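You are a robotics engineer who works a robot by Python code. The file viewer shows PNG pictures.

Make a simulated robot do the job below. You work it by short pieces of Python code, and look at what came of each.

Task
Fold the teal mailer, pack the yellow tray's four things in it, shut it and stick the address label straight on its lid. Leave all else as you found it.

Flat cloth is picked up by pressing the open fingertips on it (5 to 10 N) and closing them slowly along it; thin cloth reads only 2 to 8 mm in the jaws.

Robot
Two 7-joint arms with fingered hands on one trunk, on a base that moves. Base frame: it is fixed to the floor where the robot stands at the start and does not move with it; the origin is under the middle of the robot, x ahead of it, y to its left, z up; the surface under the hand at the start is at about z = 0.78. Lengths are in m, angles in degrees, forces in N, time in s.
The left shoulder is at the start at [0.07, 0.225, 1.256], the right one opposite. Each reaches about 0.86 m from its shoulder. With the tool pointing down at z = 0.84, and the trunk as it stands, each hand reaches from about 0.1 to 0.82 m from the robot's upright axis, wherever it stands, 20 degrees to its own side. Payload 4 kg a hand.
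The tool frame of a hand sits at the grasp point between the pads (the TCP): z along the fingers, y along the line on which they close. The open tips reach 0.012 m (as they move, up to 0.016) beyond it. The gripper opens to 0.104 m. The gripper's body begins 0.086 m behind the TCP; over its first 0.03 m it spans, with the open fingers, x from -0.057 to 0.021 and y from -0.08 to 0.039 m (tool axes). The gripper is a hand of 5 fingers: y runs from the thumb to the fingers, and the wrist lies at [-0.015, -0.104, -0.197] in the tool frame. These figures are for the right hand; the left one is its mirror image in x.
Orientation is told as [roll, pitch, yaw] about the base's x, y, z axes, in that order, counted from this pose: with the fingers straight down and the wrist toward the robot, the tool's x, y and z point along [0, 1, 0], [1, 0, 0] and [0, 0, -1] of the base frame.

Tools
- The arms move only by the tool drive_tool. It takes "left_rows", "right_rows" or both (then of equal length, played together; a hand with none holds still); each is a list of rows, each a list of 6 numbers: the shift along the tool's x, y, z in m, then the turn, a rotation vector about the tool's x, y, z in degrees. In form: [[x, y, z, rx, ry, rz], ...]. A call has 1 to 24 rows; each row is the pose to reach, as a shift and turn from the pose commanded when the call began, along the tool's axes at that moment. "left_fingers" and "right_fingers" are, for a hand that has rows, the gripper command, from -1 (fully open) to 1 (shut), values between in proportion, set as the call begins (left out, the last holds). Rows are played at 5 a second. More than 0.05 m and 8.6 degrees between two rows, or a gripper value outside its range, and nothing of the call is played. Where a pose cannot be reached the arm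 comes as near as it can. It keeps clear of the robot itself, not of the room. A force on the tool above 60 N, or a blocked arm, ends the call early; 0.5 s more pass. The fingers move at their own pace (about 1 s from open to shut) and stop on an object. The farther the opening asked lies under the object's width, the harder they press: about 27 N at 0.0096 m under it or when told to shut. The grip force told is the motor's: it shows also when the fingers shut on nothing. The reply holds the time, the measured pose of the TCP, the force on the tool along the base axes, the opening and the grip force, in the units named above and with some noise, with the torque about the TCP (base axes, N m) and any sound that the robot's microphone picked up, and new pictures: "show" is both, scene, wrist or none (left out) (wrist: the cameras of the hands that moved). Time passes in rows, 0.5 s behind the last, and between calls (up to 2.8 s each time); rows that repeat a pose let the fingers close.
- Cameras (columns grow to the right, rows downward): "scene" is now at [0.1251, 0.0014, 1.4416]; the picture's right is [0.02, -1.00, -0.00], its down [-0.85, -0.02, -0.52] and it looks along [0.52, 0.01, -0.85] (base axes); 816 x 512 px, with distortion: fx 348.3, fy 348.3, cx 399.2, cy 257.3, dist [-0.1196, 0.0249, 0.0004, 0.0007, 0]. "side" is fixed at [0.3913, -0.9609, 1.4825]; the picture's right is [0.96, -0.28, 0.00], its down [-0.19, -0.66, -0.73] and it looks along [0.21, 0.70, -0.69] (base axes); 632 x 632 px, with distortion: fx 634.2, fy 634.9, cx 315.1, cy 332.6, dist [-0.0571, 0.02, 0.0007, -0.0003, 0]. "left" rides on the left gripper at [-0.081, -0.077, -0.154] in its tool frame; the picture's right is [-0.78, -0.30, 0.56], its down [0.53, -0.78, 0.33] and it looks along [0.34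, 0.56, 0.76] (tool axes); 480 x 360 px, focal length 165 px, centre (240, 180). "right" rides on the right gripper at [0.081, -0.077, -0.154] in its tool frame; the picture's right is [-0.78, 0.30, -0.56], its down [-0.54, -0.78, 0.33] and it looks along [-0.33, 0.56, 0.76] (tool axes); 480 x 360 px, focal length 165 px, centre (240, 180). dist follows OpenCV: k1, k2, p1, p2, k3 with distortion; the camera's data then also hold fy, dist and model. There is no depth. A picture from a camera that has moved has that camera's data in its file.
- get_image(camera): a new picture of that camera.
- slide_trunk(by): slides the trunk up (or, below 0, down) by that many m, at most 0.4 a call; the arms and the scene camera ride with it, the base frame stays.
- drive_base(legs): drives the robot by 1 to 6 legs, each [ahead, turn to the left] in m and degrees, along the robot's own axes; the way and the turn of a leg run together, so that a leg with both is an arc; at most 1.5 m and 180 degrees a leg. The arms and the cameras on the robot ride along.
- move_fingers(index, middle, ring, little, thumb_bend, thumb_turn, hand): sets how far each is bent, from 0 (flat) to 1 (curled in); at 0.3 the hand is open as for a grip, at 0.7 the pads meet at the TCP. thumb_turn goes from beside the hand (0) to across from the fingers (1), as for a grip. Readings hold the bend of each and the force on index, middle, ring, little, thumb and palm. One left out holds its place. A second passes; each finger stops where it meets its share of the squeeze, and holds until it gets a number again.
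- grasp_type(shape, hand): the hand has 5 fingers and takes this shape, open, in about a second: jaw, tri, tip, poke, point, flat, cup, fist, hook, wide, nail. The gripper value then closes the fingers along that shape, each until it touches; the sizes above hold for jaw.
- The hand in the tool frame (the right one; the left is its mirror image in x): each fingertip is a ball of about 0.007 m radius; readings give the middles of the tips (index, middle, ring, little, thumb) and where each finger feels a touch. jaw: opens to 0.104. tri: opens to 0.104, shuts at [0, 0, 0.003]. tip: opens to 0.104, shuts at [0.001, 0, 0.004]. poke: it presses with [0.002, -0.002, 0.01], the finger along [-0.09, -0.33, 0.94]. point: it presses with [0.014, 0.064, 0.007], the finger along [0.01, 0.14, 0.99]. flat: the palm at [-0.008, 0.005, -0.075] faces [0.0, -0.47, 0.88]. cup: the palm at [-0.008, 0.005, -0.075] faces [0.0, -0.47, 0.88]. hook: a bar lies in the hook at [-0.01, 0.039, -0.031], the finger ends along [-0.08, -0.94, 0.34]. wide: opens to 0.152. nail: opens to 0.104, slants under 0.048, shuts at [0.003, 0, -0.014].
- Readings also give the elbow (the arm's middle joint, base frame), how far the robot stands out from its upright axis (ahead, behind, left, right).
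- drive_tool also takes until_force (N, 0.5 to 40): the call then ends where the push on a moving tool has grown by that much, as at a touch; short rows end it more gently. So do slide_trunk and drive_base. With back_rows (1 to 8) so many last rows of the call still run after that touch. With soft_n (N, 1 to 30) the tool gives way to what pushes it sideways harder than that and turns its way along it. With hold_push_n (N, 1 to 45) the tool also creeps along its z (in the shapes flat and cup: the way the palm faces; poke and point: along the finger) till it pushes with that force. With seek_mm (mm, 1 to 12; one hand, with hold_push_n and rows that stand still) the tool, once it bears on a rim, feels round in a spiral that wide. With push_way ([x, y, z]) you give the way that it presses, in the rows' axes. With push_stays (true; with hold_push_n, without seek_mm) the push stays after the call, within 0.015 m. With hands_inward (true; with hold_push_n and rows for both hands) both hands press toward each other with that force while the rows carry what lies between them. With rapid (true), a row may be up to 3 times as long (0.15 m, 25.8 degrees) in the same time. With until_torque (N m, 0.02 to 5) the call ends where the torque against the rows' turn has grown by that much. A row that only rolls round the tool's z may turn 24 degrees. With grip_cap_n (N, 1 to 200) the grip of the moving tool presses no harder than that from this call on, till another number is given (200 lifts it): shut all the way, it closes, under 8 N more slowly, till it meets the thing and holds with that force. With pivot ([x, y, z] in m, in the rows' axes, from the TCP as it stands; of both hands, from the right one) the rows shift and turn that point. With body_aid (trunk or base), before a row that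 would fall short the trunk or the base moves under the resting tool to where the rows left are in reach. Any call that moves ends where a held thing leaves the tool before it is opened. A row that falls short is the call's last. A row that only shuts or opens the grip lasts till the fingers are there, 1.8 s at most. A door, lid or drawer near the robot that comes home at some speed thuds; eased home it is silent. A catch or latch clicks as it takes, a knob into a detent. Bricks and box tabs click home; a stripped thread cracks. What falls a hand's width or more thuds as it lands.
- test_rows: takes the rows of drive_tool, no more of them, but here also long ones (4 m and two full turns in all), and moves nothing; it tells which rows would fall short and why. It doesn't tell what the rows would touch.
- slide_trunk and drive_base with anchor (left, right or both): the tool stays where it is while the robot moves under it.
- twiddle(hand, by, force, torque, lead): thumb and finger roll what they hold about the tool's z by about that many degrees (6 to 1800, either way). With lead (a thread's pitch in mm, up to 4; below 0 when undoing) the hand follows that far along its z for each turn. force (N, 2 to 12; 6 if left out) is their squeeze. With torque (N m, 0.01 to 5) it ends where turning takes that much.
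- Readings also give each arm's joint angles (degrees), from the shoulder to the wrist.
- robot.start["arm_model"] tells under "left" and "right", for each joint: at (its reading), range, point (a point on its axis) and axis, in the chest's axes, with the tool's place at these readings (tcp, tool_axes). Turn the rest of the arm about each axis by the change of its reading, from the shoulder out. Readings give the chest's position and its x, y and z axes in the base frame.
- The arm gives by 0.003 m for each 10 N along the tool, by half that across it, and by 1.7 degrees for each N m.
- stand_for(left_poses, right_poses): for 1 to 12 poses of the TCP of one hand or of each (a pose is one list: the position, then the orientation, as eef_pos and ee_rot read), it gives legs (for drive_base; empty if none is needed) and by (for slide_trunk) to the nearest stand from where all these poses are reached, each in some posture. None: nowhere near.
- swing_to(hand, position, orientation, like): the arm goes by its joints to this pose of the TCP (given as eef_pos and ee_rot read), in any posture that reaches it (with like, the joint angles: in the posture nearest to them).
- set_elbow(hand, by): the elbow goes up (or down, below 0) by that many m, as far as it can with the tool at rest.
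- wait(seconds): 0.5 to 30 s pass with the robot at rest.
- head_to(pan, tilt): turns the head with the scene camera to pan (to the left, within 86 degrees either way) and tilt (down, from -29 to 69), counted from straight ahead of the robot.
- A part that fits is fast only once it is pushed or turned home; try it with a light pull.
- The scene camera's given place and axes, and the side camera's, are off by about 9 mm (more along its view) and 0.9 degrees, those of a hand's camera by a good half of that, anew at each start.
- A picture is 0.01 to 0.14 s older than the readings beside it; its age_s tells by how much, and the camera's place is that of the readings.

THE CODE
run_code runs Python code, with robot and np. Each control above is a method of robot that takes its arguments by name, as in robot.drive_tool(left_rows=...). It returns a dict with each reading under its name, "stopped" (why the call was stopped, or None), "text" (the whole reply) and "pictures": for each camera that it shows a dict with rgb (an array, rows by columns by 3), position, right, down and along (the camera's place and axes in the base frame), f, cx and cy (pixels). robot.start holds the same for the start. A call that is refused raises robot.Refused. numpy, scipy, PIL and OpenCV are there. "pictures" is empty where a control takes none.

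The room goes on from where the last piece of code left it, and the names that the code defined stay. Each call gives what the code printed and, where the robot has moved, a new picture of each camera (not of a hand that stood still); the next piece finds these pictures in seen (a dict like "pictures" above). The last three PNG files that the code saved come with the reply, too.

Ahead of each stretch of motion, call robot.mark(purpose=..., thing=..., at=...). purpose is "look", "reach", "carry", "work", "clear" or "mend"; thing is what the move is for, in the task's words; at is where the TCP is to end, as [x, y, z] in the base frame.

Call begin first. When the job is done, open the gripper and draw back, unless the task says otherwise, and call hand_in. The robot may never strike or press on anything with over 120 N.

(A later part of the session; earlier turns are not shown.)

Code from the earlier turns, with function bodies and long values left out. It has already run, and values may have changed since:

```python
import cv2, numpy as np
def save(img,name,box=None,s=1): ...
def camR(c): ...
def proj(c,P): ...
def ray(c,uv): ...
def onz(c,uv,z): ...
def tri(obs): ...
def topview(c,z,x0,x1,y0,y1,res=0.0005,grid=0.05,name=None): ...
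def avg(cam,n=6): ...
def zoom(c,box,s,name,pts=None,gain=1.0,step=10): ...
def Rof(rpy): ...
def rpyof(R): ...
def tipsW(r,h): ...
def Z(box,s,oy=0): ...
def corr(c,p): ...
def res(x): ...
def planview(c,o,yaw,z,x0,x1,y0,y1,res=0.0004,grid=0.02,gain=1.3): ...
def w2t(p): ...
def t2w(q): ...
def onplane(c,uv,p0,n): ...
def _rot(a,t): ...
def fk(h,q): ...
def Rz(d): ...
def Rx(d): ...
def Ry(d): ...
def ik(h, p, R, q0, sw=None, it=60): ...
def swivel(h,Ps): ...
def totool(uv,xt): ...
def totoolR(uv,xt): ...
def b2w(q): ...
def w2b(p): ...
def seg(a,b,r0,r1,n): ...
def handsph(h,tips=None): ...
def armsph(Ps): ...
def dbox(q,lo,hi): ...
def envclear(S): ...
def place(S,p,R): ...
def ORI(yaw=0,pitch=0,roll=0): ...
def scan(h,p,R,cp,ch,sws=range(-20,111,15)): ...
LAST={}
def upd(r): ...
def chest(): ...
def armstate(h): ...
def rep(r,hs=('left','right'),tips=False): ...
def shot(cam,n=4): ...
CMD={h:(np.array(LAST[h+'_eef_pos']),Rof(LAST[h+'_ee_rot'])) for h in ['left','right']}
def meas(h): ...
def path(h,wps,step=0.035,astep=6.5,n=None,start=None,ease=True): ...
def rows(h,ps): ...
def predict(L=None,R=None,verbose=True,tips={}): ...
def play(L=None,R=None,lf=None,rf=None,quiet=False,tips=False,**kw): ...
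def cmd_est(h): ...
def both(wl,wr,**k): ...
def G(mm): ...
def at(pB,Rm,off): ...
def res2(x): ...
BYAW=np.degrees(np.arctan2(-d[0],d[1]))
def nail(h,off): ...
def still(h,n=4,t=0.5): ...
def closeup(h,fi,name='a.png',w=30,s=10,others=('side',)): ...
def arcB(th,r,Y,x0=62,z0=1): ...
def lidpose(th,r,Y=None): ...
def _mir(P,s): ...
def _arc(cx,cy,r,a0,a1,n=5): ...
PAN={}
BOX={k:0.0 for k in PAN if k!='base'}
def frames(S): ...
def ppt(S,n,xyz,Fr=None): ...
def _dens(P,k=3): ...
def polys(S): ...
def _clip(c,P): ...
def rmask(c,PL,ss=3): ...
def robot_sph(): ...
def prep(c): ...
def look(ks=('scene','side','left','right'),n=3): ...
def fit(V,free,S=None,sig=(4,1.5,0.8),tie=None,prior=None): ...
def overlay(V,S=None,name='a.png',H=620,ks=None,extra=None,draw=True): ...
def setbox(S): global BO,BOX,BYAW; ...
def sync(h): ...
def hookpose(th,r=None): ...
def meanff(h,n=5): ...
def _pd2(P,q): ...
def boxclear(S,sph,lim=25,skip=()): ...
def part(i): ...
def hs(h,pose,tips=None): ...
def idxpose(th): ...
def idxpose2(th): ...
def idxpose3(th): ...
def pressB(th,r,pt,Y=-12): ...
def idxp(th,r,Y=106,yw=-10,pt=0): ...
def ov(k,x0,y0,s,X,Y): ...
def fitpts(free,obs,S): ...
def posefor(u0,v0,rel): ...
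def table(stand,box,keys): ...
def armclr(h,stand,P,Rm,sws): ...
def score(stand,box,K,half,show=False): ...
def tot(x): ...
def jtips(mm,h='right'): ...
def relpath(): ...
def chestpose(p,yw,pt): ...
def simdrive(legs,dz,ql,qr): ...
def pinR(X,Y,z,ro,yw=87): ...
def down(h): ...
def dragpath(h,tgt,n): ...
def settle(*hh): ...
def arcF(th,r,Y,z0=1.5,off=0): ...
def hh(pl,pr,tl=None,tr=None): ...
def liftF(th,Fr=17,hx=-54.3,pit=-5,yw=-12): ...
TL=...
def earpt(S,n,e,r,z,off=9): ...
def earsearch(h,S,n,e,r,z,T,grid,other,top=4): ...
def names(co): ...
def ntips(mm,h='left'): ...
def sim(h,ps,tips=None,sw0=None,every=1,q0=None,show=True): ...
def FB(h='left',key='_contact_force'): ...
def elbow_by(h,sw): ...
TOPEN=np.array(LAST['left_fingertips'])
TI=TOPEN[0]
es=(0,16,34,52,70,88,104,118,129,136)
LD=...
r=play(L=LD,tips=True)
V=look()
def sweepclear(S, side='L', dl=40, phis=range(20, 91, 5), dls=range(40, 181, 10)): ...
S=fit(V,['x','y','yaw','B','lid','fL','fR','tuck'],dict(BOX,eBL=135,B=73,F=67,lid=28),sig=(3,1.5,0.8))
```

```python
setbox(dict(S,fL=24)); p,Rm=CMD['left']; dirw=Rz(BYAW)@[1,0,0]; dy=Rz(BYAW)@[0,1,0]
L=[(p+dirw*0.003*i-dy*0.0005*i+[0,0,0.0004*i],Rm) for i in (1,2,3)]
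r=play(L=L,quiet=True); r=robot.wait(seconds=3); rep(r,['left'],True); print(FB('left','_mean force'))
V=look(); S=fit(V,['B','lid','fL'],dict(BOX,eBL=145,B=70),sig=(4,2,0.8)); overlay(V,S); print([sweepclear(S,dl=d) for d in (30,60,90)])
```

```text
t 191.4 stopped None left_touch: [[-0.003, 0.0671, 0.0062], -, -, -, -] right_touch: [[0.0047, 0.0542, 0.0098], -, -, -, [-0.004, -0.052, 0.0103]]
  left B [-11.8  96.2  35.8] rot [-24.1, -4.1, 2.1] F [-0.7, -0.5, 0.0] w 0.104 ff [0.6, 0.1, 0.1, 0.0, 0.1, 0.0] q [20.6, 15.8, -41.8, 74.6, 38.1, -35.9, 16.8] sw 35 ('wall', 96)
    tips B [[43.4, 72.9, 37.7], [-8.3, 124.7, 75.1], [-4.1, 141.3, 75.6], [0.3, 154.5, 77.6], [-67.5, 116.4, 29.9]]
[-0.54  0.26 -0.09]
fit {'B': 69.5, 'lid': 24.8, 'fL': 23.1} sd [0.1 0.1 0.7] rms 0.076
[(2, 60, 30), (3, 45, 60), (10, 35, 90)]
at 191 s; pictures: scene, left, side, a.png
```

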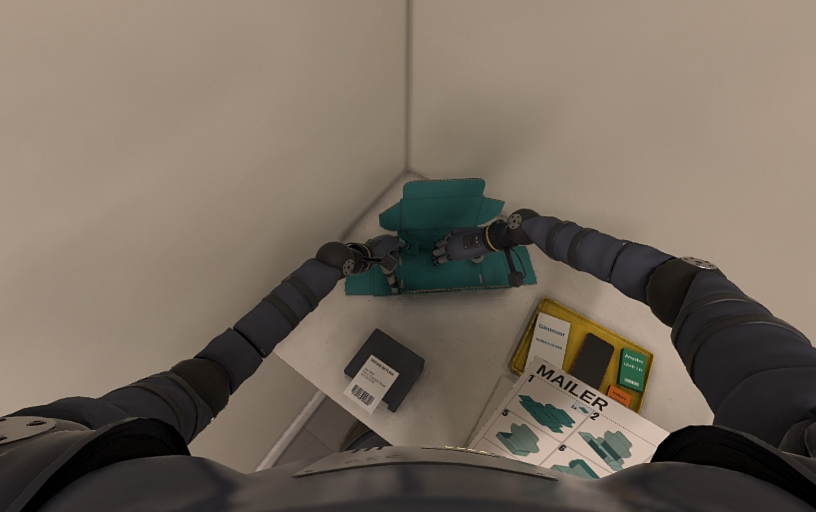

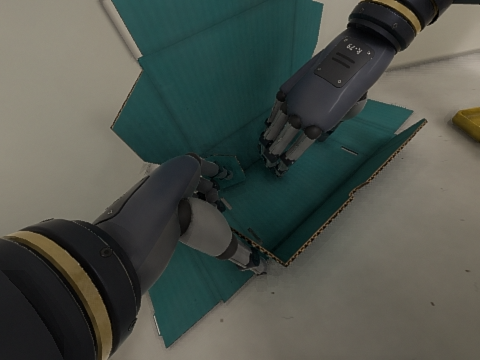

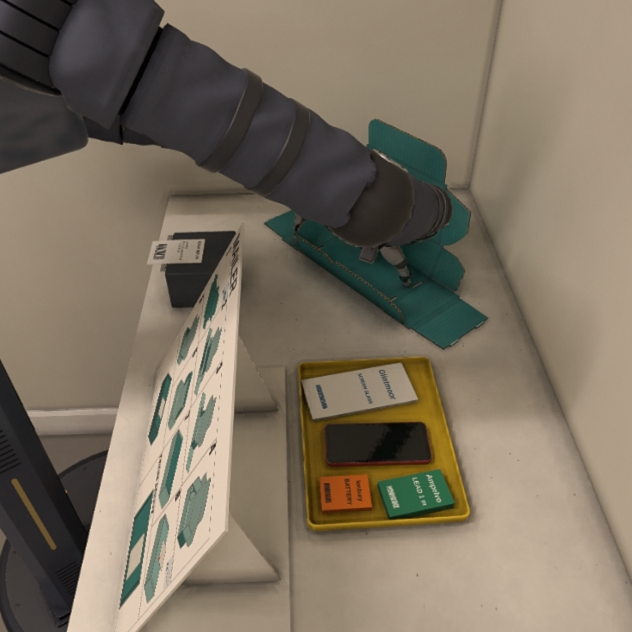

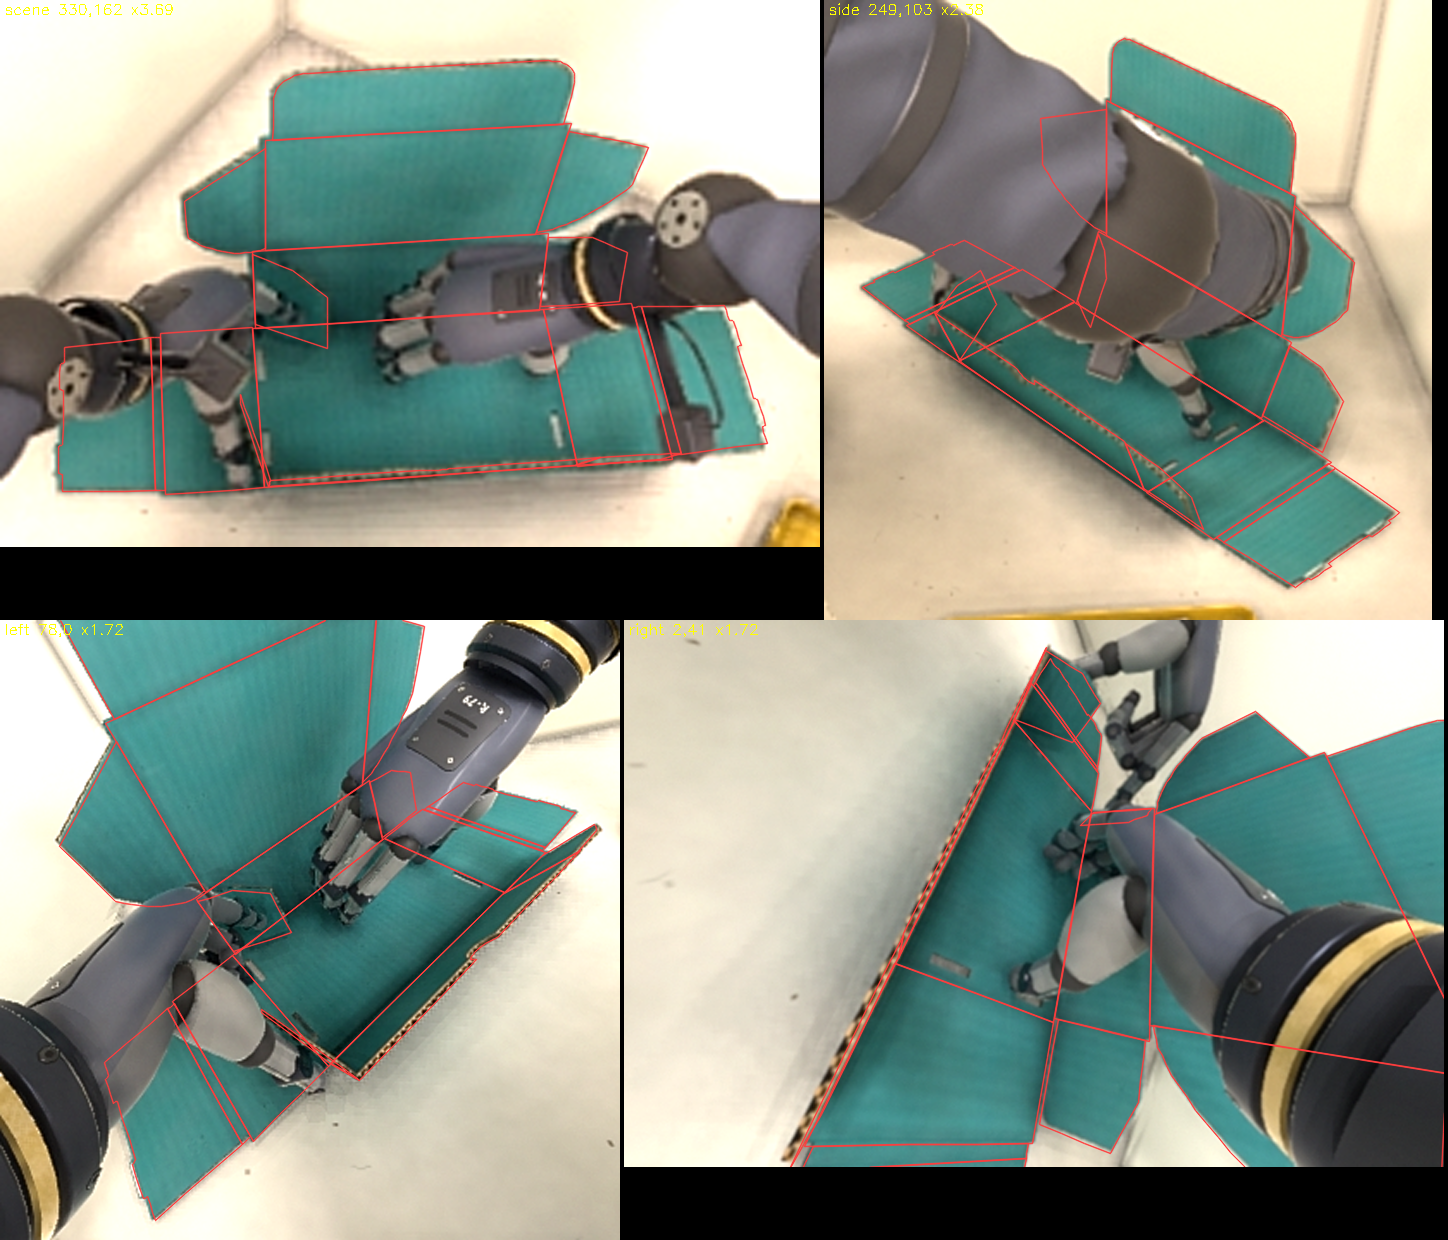

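```python
setbox(dict(S,eBL=80)); p,Rm=CMD['left']
L=[(p+dirw*0.004+[0,0,0.0006],Rm)]*2
Sx=dict(BOX,B=67)
L+=[at(earpt(Sx,'eBL',e,44,27),ORI(yw,-3,ro),TI) for e,yw,ro in ((138,-22,-24),(122,-21,-23),(104,-19,-21),(86,-16,-18))]
L+=[at([24,135,42],ORI(-11,-1,-14),TI)]
for x in L[2:]: print(np.round(w2b(x[0]+x[1]@TOPEN[4])),boxclear(Sx,hs('left',x,TOPEN),lim=15,skip=('eBL',)))
robot.mark(purpose='clear',thing='teal mailer back left ear',at=list(map(float,L[-1][0])))
r=play(L=L,quiet=True)
NI=np.array([-0.0017-0.0045,0.0249-0.004,-0.0127+0.0087]); RN=ORI(40,6,0)
L=path('left',[at([5,200,40],ORI(15,3,-4),NI),at([-5,238,18],ORI(36,6,0),NI),at([-5,241,5],RN,NI)],step=0.03)
o=sim('left',L,TL,every=3)
robot.mark(purpose='reach',thing='teal mailer left side',at=list(map(float,L[-1][0])))
r=play(L=L,lf=G(36),tips=True); print(LAST['left_fingertips'])
V=look(); S=fit(V,['x','y','yaw','B','lid','fL'],dict(BOX,B=67),sig=(3,1.5,0.8)); overlay(V,S); print([sweepclear(S,dl=d) for d in (30,60,90)])
```

```text
[-68. 116.  36.] {'F': (8, 'thtip'), 'eFL': (4, 'thumb')}
[-75. 125.  38.] {'eFL': (14, 'thumb')}
[-79. 135.  39.] {}
[-79. 143.  38.] {}
[-89. 156.  41.] {}
   0 [-27. 156.  44.] e0.000 q [12, 14, -34, 89, 7, -53, 38] sw25 arm ('wall', 121) hand ('wall', 78)
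   3 [-18. 188.  40.] e0.000 q [11, 10, -30, 88, -6, -63, 49] sw18 arm ('wall', 128) hand ('wall', 56)
   6 [-22. 218.  30.] e0.000 q [11, 5, -26, 84, -17, -74, 60] sw11 arm ('disp', 122) hand ('wall', 42)
   9 [-25. 232.   3.] e0.000 q [12, 0, -23, 76, -24, -77, 72] sw7 arm ('disp', 108) hand ('wall', 31)
t 195.7 stopped None right_touch: [[0.0061, 0.0532, 0.0093], -, -, -, [-0.0043, -0.0526, 0.01]]
  left B [-24.9 231.1   2.3] rot [-0.1, 6.2, 64.3] F [-0.9, 0.3, -0.2] w 0.0358 ff [0.0, 0.1, 0.0, 0.1, 0.1, 0.0] q [17.5, 9.3, -37.4, 76.1, -12.8, -80.0, 82.4] sw 24 ('disp', 111)
    tips B [[-4.1, 246.0, 13.2], [-30.4, 238.5, 50.1], [-41.3, 249.2, 57.8], [-50.2, 258.5, 64.9], [-43.1, 214.8, 19.7]]
[[-0.0021, 0.0241, -0.0136], [0.0091, -0.0046, -0.0476], [0.0243, -0.0069, -0.0551], [0.0371, -0.0084, -0.0621], [-0.0008, -0.0262, -0.0147]]
fit {'x': 740.7, 'y': -100.0, 'yaw': 24.4, 'B': 71.2, 'lid': 22.9, 'fL': 25.5} sd [0.1 0.1 0.  0.1 0.1 0.4] rms 0.113
[(-2, 60, 30), (-1, 45, 60), (5, 35, 90)]
at 196 s; pictures: scene, left, side, a.png
```

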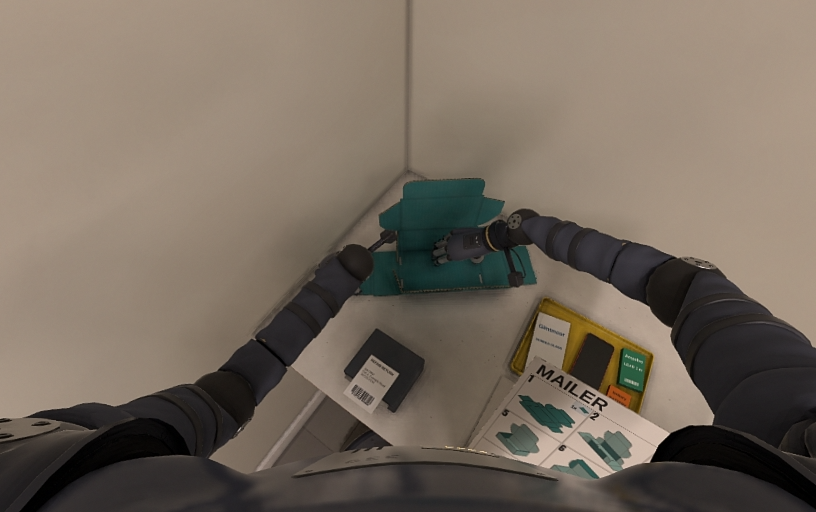

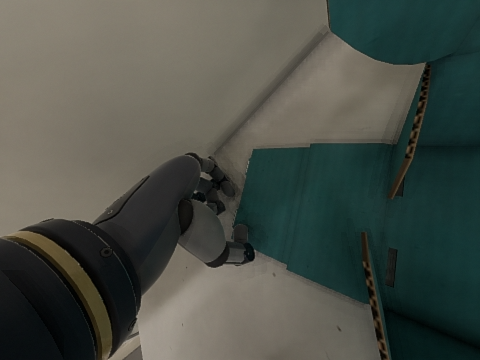

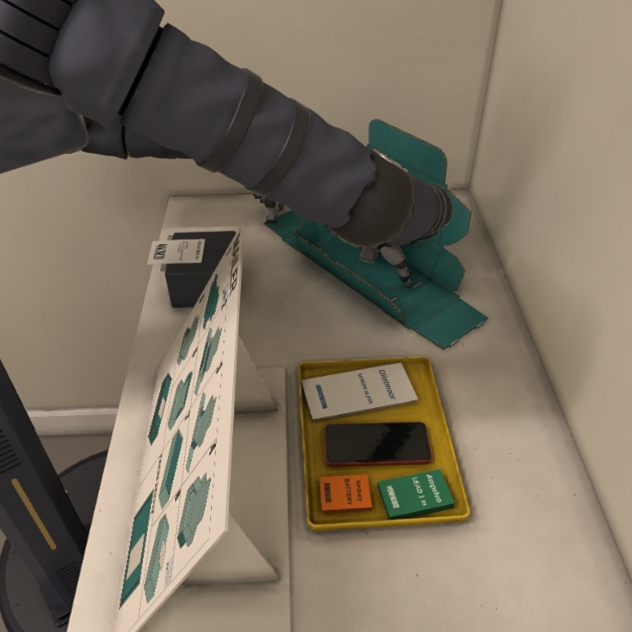

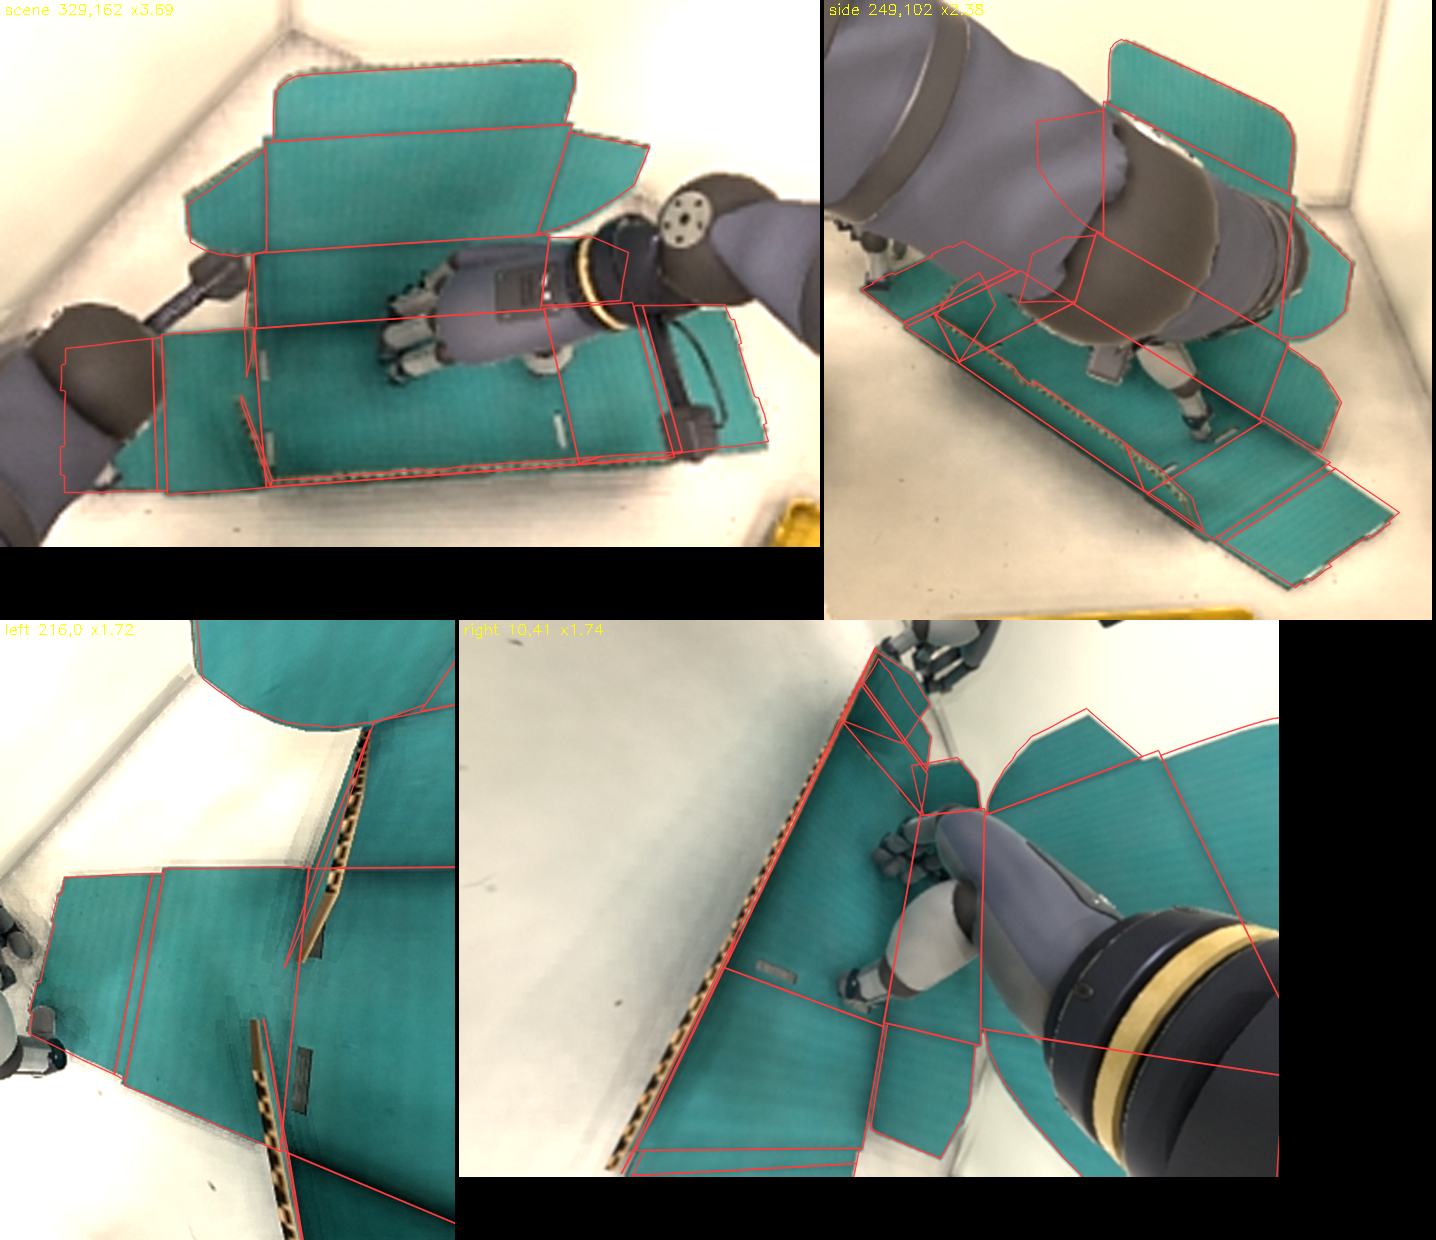

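```python
setbox(dict(S,B=70.3,lid=23.8,fL=24,eBL=88,eFL=71)); dirw=Rz(BYAW)@[1,0,0]; dy=Rz(BYAW)@[0,1,0]
NI=np.array(LAST['left_fingertips'][0])+[-0.0045,-0.004,0.0087]; print(nail('left',NI))
p,Rm=CMD['left']
robot.mark(purpose='work',thing='teal mailer left side',at=list(map(float,at([-5,233,0],RN,NI)[0])))
r=play(L=[(p-dy*0.0005*i+np.array([0,0,-0.002*i]),Rm) for i in range(1,6)],until_force=2.5); print(nail('left',NI),r.get('left_touch'))
p,Rm=CMD['left']; print(w2b(p+Rm@NI))
r=play(L=[(p-dy*0.002*i+np.array([0,0,-0.0005]),Rm) for i in range(1,9)],until_force=12); print(nail('left',NI),r.get('left_touch'),LAST['left_fingertips'][0])
print(FB(),FB('right'),w2b(CMD['left'][0]+Rm@NI))
closeup('left',0,others=('right',))
```

```text
[ -4.6 237.9   5. ]
t 197.3 stopped stopped in row 5 (left hand): the force on the tool changed by as much as was asked; the commanded pose now lies on the row's line, as far along as the tool got left_touch: [[-0.0049, 0.0212, -0.0072], -, -, -, -] right_touch: [[0.0055, 0.0531, 0.0097], -, -, -, [-0.0039, -0.0524, 0.0097]]
  left B [-23.9 226.8  -4.3] rot [-0.1, 6.0, 64.3] F [0.3, -0.3, 0.6] w 0.0359 ff [0.9, 0.0, 0.1, 0.0, 0.0, 0.0] q [17.8, 8.6, -37.6, 74.4, -13.4, -78.8, 82.9] sw 24 ('disp', 105)
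[ -3.9 234.9  -1.5] [[-0.0049, 0.0212, -0.0072], None, None, None, None]
[ -3.93206503 234.94198476  -1.51641618]
t 199.5 stopped stopped in row 8 (left hand): the force on the tool changed by as much as was asked; the commanded pose now lies on the row's line, as far along as the tool got left_touch: [[-0.0047, 0.0232, -0.0061], -, -, -, -] right_touch: [[0.0065, 0.0544, 0.0094], -, -, -, [-0.0043, -0.0531, 0.01]]
  left B [-23.9 222.6  -3.9] rot [0.3, 5.6, 64.8] F [-2.1, 3.6, 3.1] w 0.0366 ff [7.3, 0.1, 0.0, 0.0, 0.1, 0.0] q [18.1, 7.5, -37.8, 73.6, -14.6, -79.6, 83.5] sw 23 ('disp', 103)
[ -4.1 230.8  -1. ] [[-0.0047, 0.0232, -0.0061], None, None, None, None] [-0.0005, 0.0266, -0.0137]
[-0.43  4.15  3.1 ] [ 2.01 -2.12 27.2 ] [ -3.96655658 230.03680837  -2.07371807]
at 199 s; pictures: scene, left, side, a.png
```

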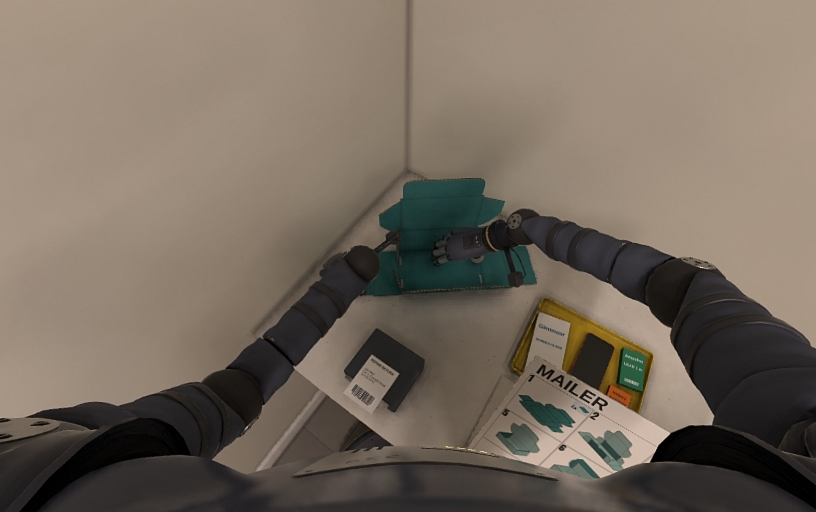

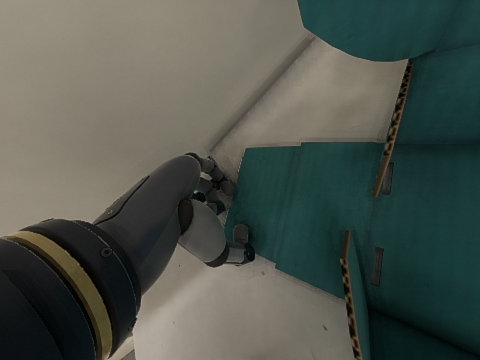

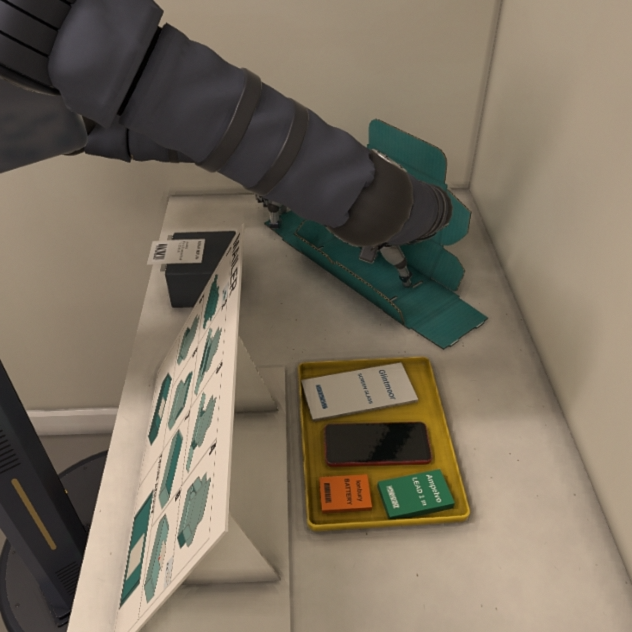

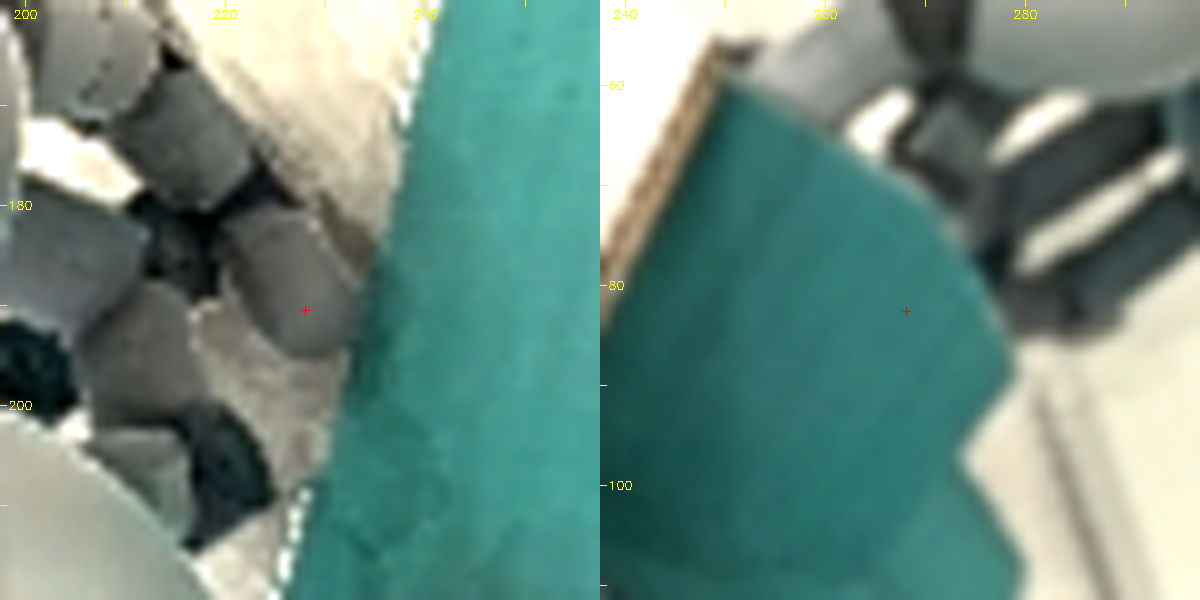

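```python
Xn=-4.0
def liftS(ps,Fa=12,hy=169,r_=63.5,yw=40,pit=6,cy=0.8,cz=0.45):
    t=np.radians(ps); Ft=min(3,ps/4)
    Fy=-Fa*np.cos(t)-Ft*np.sin(t); Fz=-Fa*np.sin(t)+Ft*np.cos(t)
    return at([Xn,hy+r_*np.cos(t)+cy*Fy,-1.3+min(ps,10)*0.08+r_*np.sin(t)+cz*Fz],ORI(yw,pit,0),NI)
L=[liftS(0,8),liftS(0,11),liftS(0.5),liftS(3),liftS(7),liftS(12),liftS(17),liftS(23),liftS(28)]
r=play(L=L); print(nail('left',NI),r.get('left_touch'),LAST['left_fingertips'][0]); print(FB(),FB('right'))
V=look(); overlay(V,dict(BOX,sL=12,iL=12),name='a.png')
```

```text
t 201.8 stopped None left_touch: [[-0.0046, 0.0213, -0.008], -, -, -, -] right_touch: [[0.0047, 0.0529, 0.01], -, -, -, [-0.0035, -0.0529, 0.0101]]
  left B [-24.2 214.   27.9] rot [-0.1, 6.1, 64.5] F [-4.7, 12.1, 5.5] w 0.0376 ff [13.5, 0.0, 0.1, 0.1, 0.0, 0.0] q [18.3, 7.5, -36.9, 79.3, -13.7, -84.6, 80.9] sw 22 ('disp', 130)
[ -4.3 222.2  30.6] [[-0.0046, 0.0213, -0.008], None, None, None, None] [-0.002, 0.0249, -0.0152]
[ 0.71 12.96  5.5 ] [ 2.54 -1.92 26.8 ]
at 202 s; pictures: scene, left, side, a.png
```

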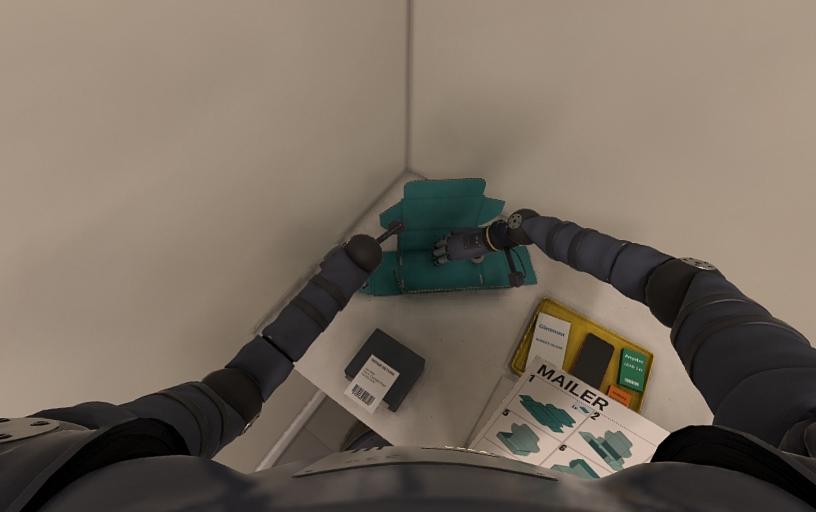

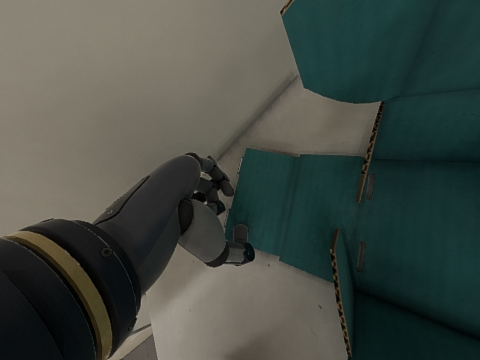

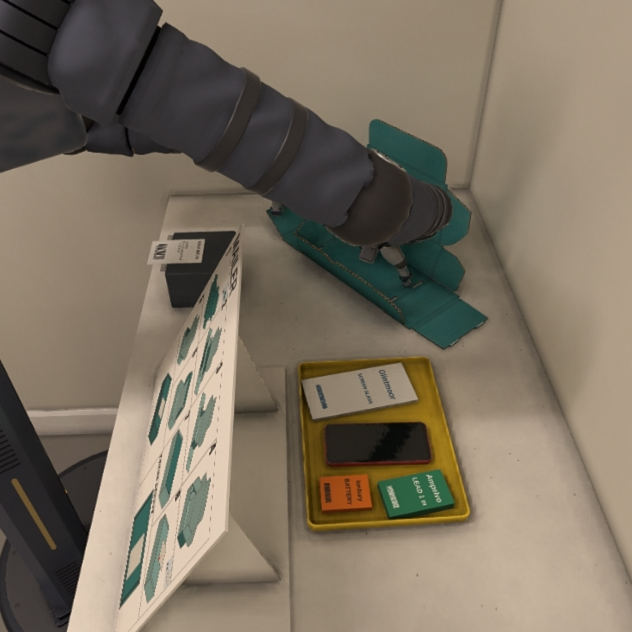

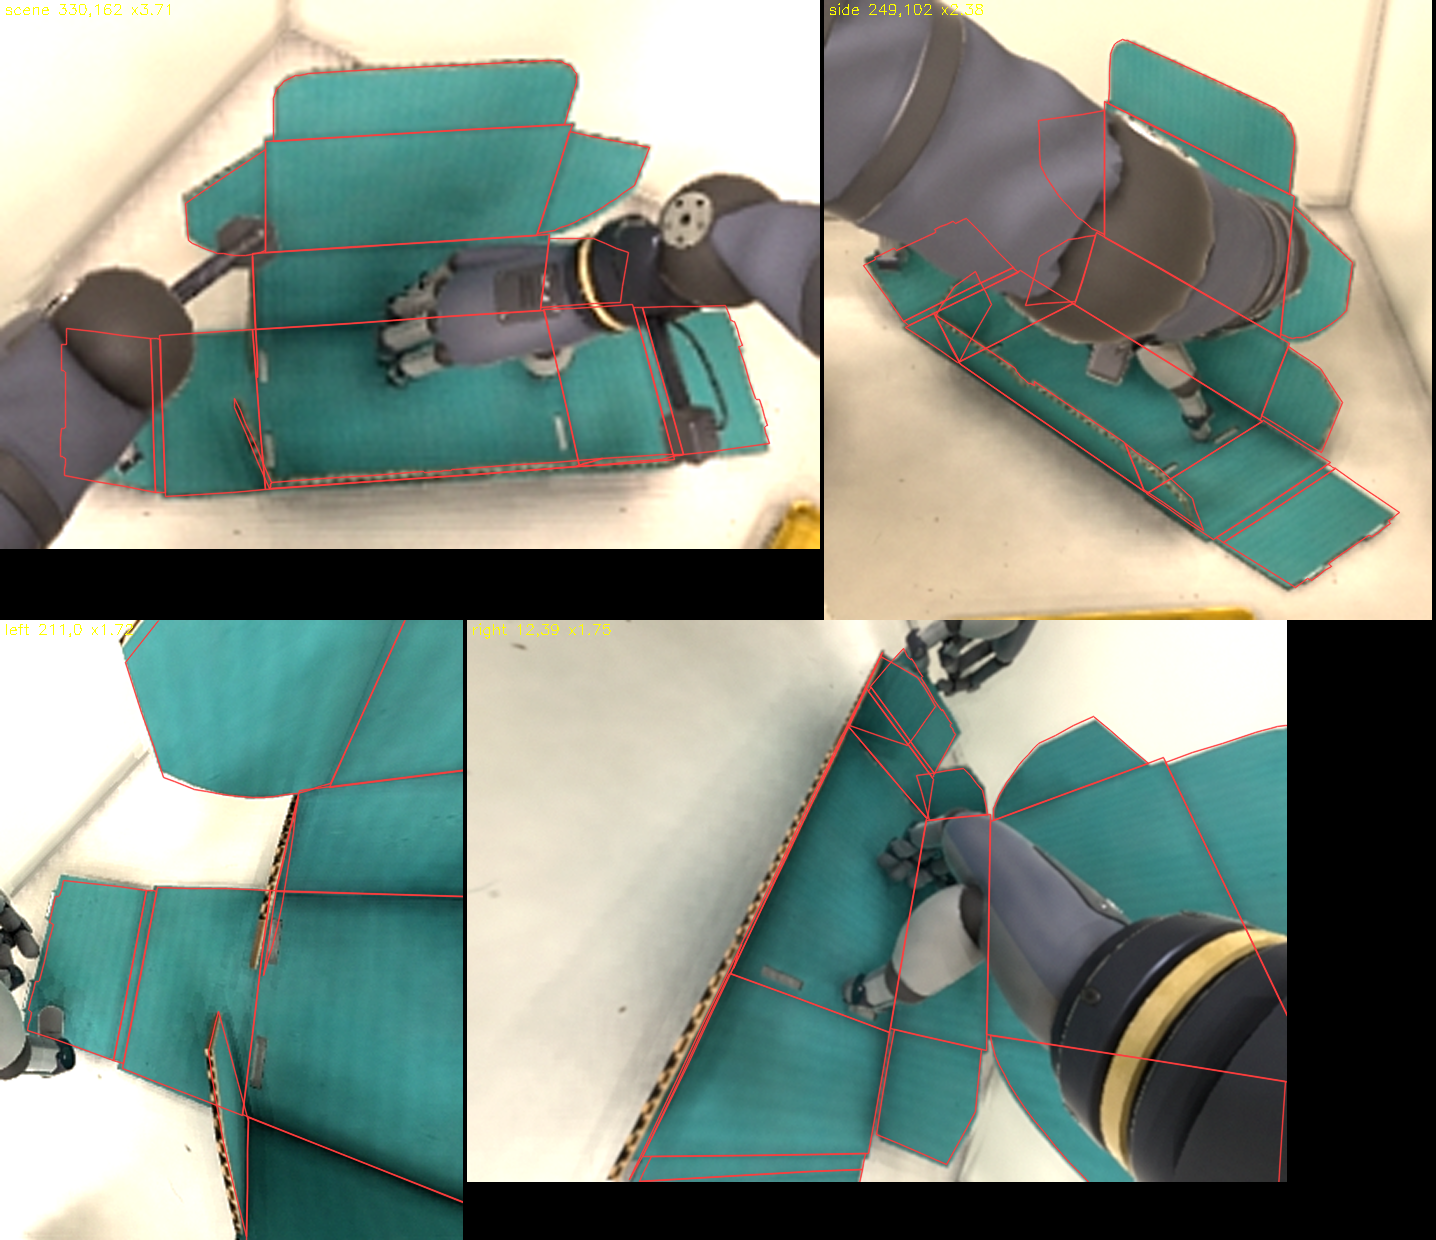

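```python
L=[liftS(a,Fa=11,hy=169.5,cy=0.7) for a in (34,42,51,60,69,77,83,86)]
o=sim('left',L,TL,every=7); print(boxclear(dict(BOX,sL=43,iL=43),hs('left',L[-1])))
r=play(L=L); print(nail('left',NI),r.get('left_touch'),LAST['left_fingertips'][0]); print(FB(),FB('right'))
V=look(); overlay(V,dict(BOX,sL=43,iL=43),name='a.png',ks=['scene','left'],H=600)
```

```text
0 [-24. 206.  31.] e0.000 q [19, 6, -38, 79, -14, -85, 81] sw20 arm ('disp', 129) hand ('wall', 49)
   7 [-24. 163.  55.] e0.000 q [21, 2, -39, 78, -16, -90, 82] sw17 arm ('disp', 139) hand ('wall', 83)
{'eFL': (23, 'thtip'), 'iL': (-4, 'idxtip')}
t 203.8 stopped None left_touch: [[-0.0065, 0.0205, -0.0108], -, -, -, -] right_touch: [[0.005, 0.0523, 0.0107], -, -, -, [-0.0036, -0.0527, 0.0102]]
  left B [-24.7 163.7  54.7] rot [-0.4, 6.5, 63.7] F [-1.5, 1.7, 1.6] w 0.0362 ff [1.6, 0.0, 0.0, 0.0, 0.0, 0.0] q [20.7, 2.1, -38.5, 79.3, -15.6, -89.7, 80.9] sw 18 ('disp', 138)
[ -4.7 171.6  57.3] [[-0.0065, 0.0205, -0.0108], None, None, None, None] [-0.0023, 0.0243, -0.0138]
[-0.67  2.17  1.6 ] [ 2.84 -0.52 27.2 ]
at 204 s; pictures: scene, left, side, a.png
```

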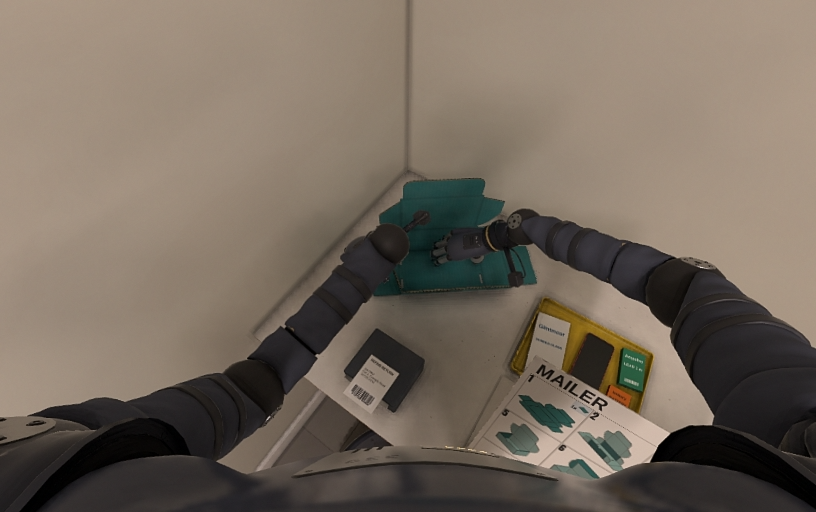

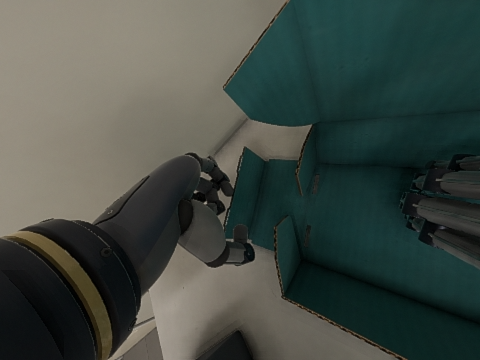

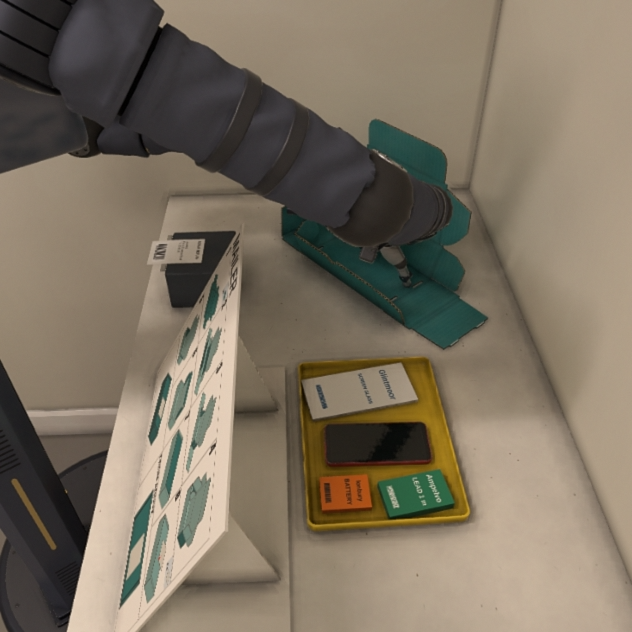

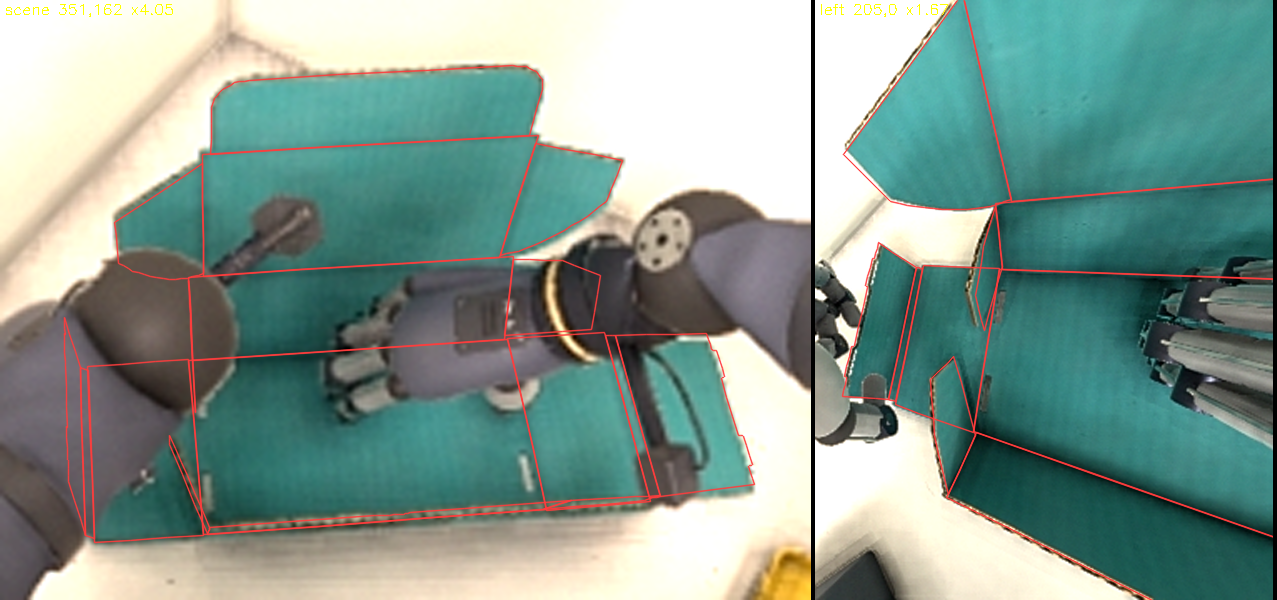

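```python
p,Rm=CMD['left']; b0=w2b(p)
wp=[(b2w(b0+[0,14,1]),ORI(38,5,0)),(b2w(b0+[-4,32,8]),ORI(30,3,0)),(b2w([-62,215,88]),ORI(12,0,0))]
L=path('left',wp,step=0.016)
TJ104=jtips(104,'left'); o=sim('left',L[-1:],TJ104)
robot.mark(purpose='reach',thing='teal mailer left side',at=list(map(float,L[-1][0])))
r=play(L=L,quiet=True)
r=robot.grasp_type(shape='jaw',hand='left'); rep(r,['left'],True); print(LAST['left_fingertips'])
V=look(); S=fit(V,['x','y','yaw','B','lid','oL','iL'],dict(BOX,sL=22,iL=22),sig=(4,2,0.8),tie=lambda T_:T_.update(sL=T_['iL'])); overlay(V,S)
```

```text
0 [-62. 215.  88.] e0.000 q [12, 21, -43, 104, -9, -81, 63] sw31 arm ('wall', 99) hand ('wall', 52)
t 206.6 stopped None right_touch: [[0.0054, 0.0522, 0.0092], -, -, -, [-0.0028, -0.0532, 0.0107]]
  left B [-62.7 216.   89.6] rot [-0.3, 0.1, 35.5] F [-0.1, -0.5, 0.0] w 0.0927 ff [0.1, 0.1, 0.0, 0.0, 0.0, 0.0] q [12.3, 21.8, -43.0, 104.7, -7.7, -80.3, 62.5] sw 33 ('wall', 95)
    tips B [[-7.8, 220.1, 85.5], [-14.5, 236.7, 84.4], [-14.7, 253.9, 88.3], [-24.0, 268.6, 103.2], [-120.1, 203.7, 87.7]]
[[-0.0066, 0.0547, 0.004], [0.011, 0.0513, 0.0051], [0.0279, 0.0544, 0.0011], [0.0441, 0.0481, -0.0139], [-0.001, -0.0587, 0.002]]
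fit {'x': 740.9, 'y': -101.0, 'yaw': 24.3, 'B': 70.4, 'lid': 23.6, 'oL': -0.5, 'iL': 17.3} sd [0.1 0.1 0.  0.1 0.1 0.3 0.4] rms 0.084
at 207 s; pictures: scene, left, side, a.png
```

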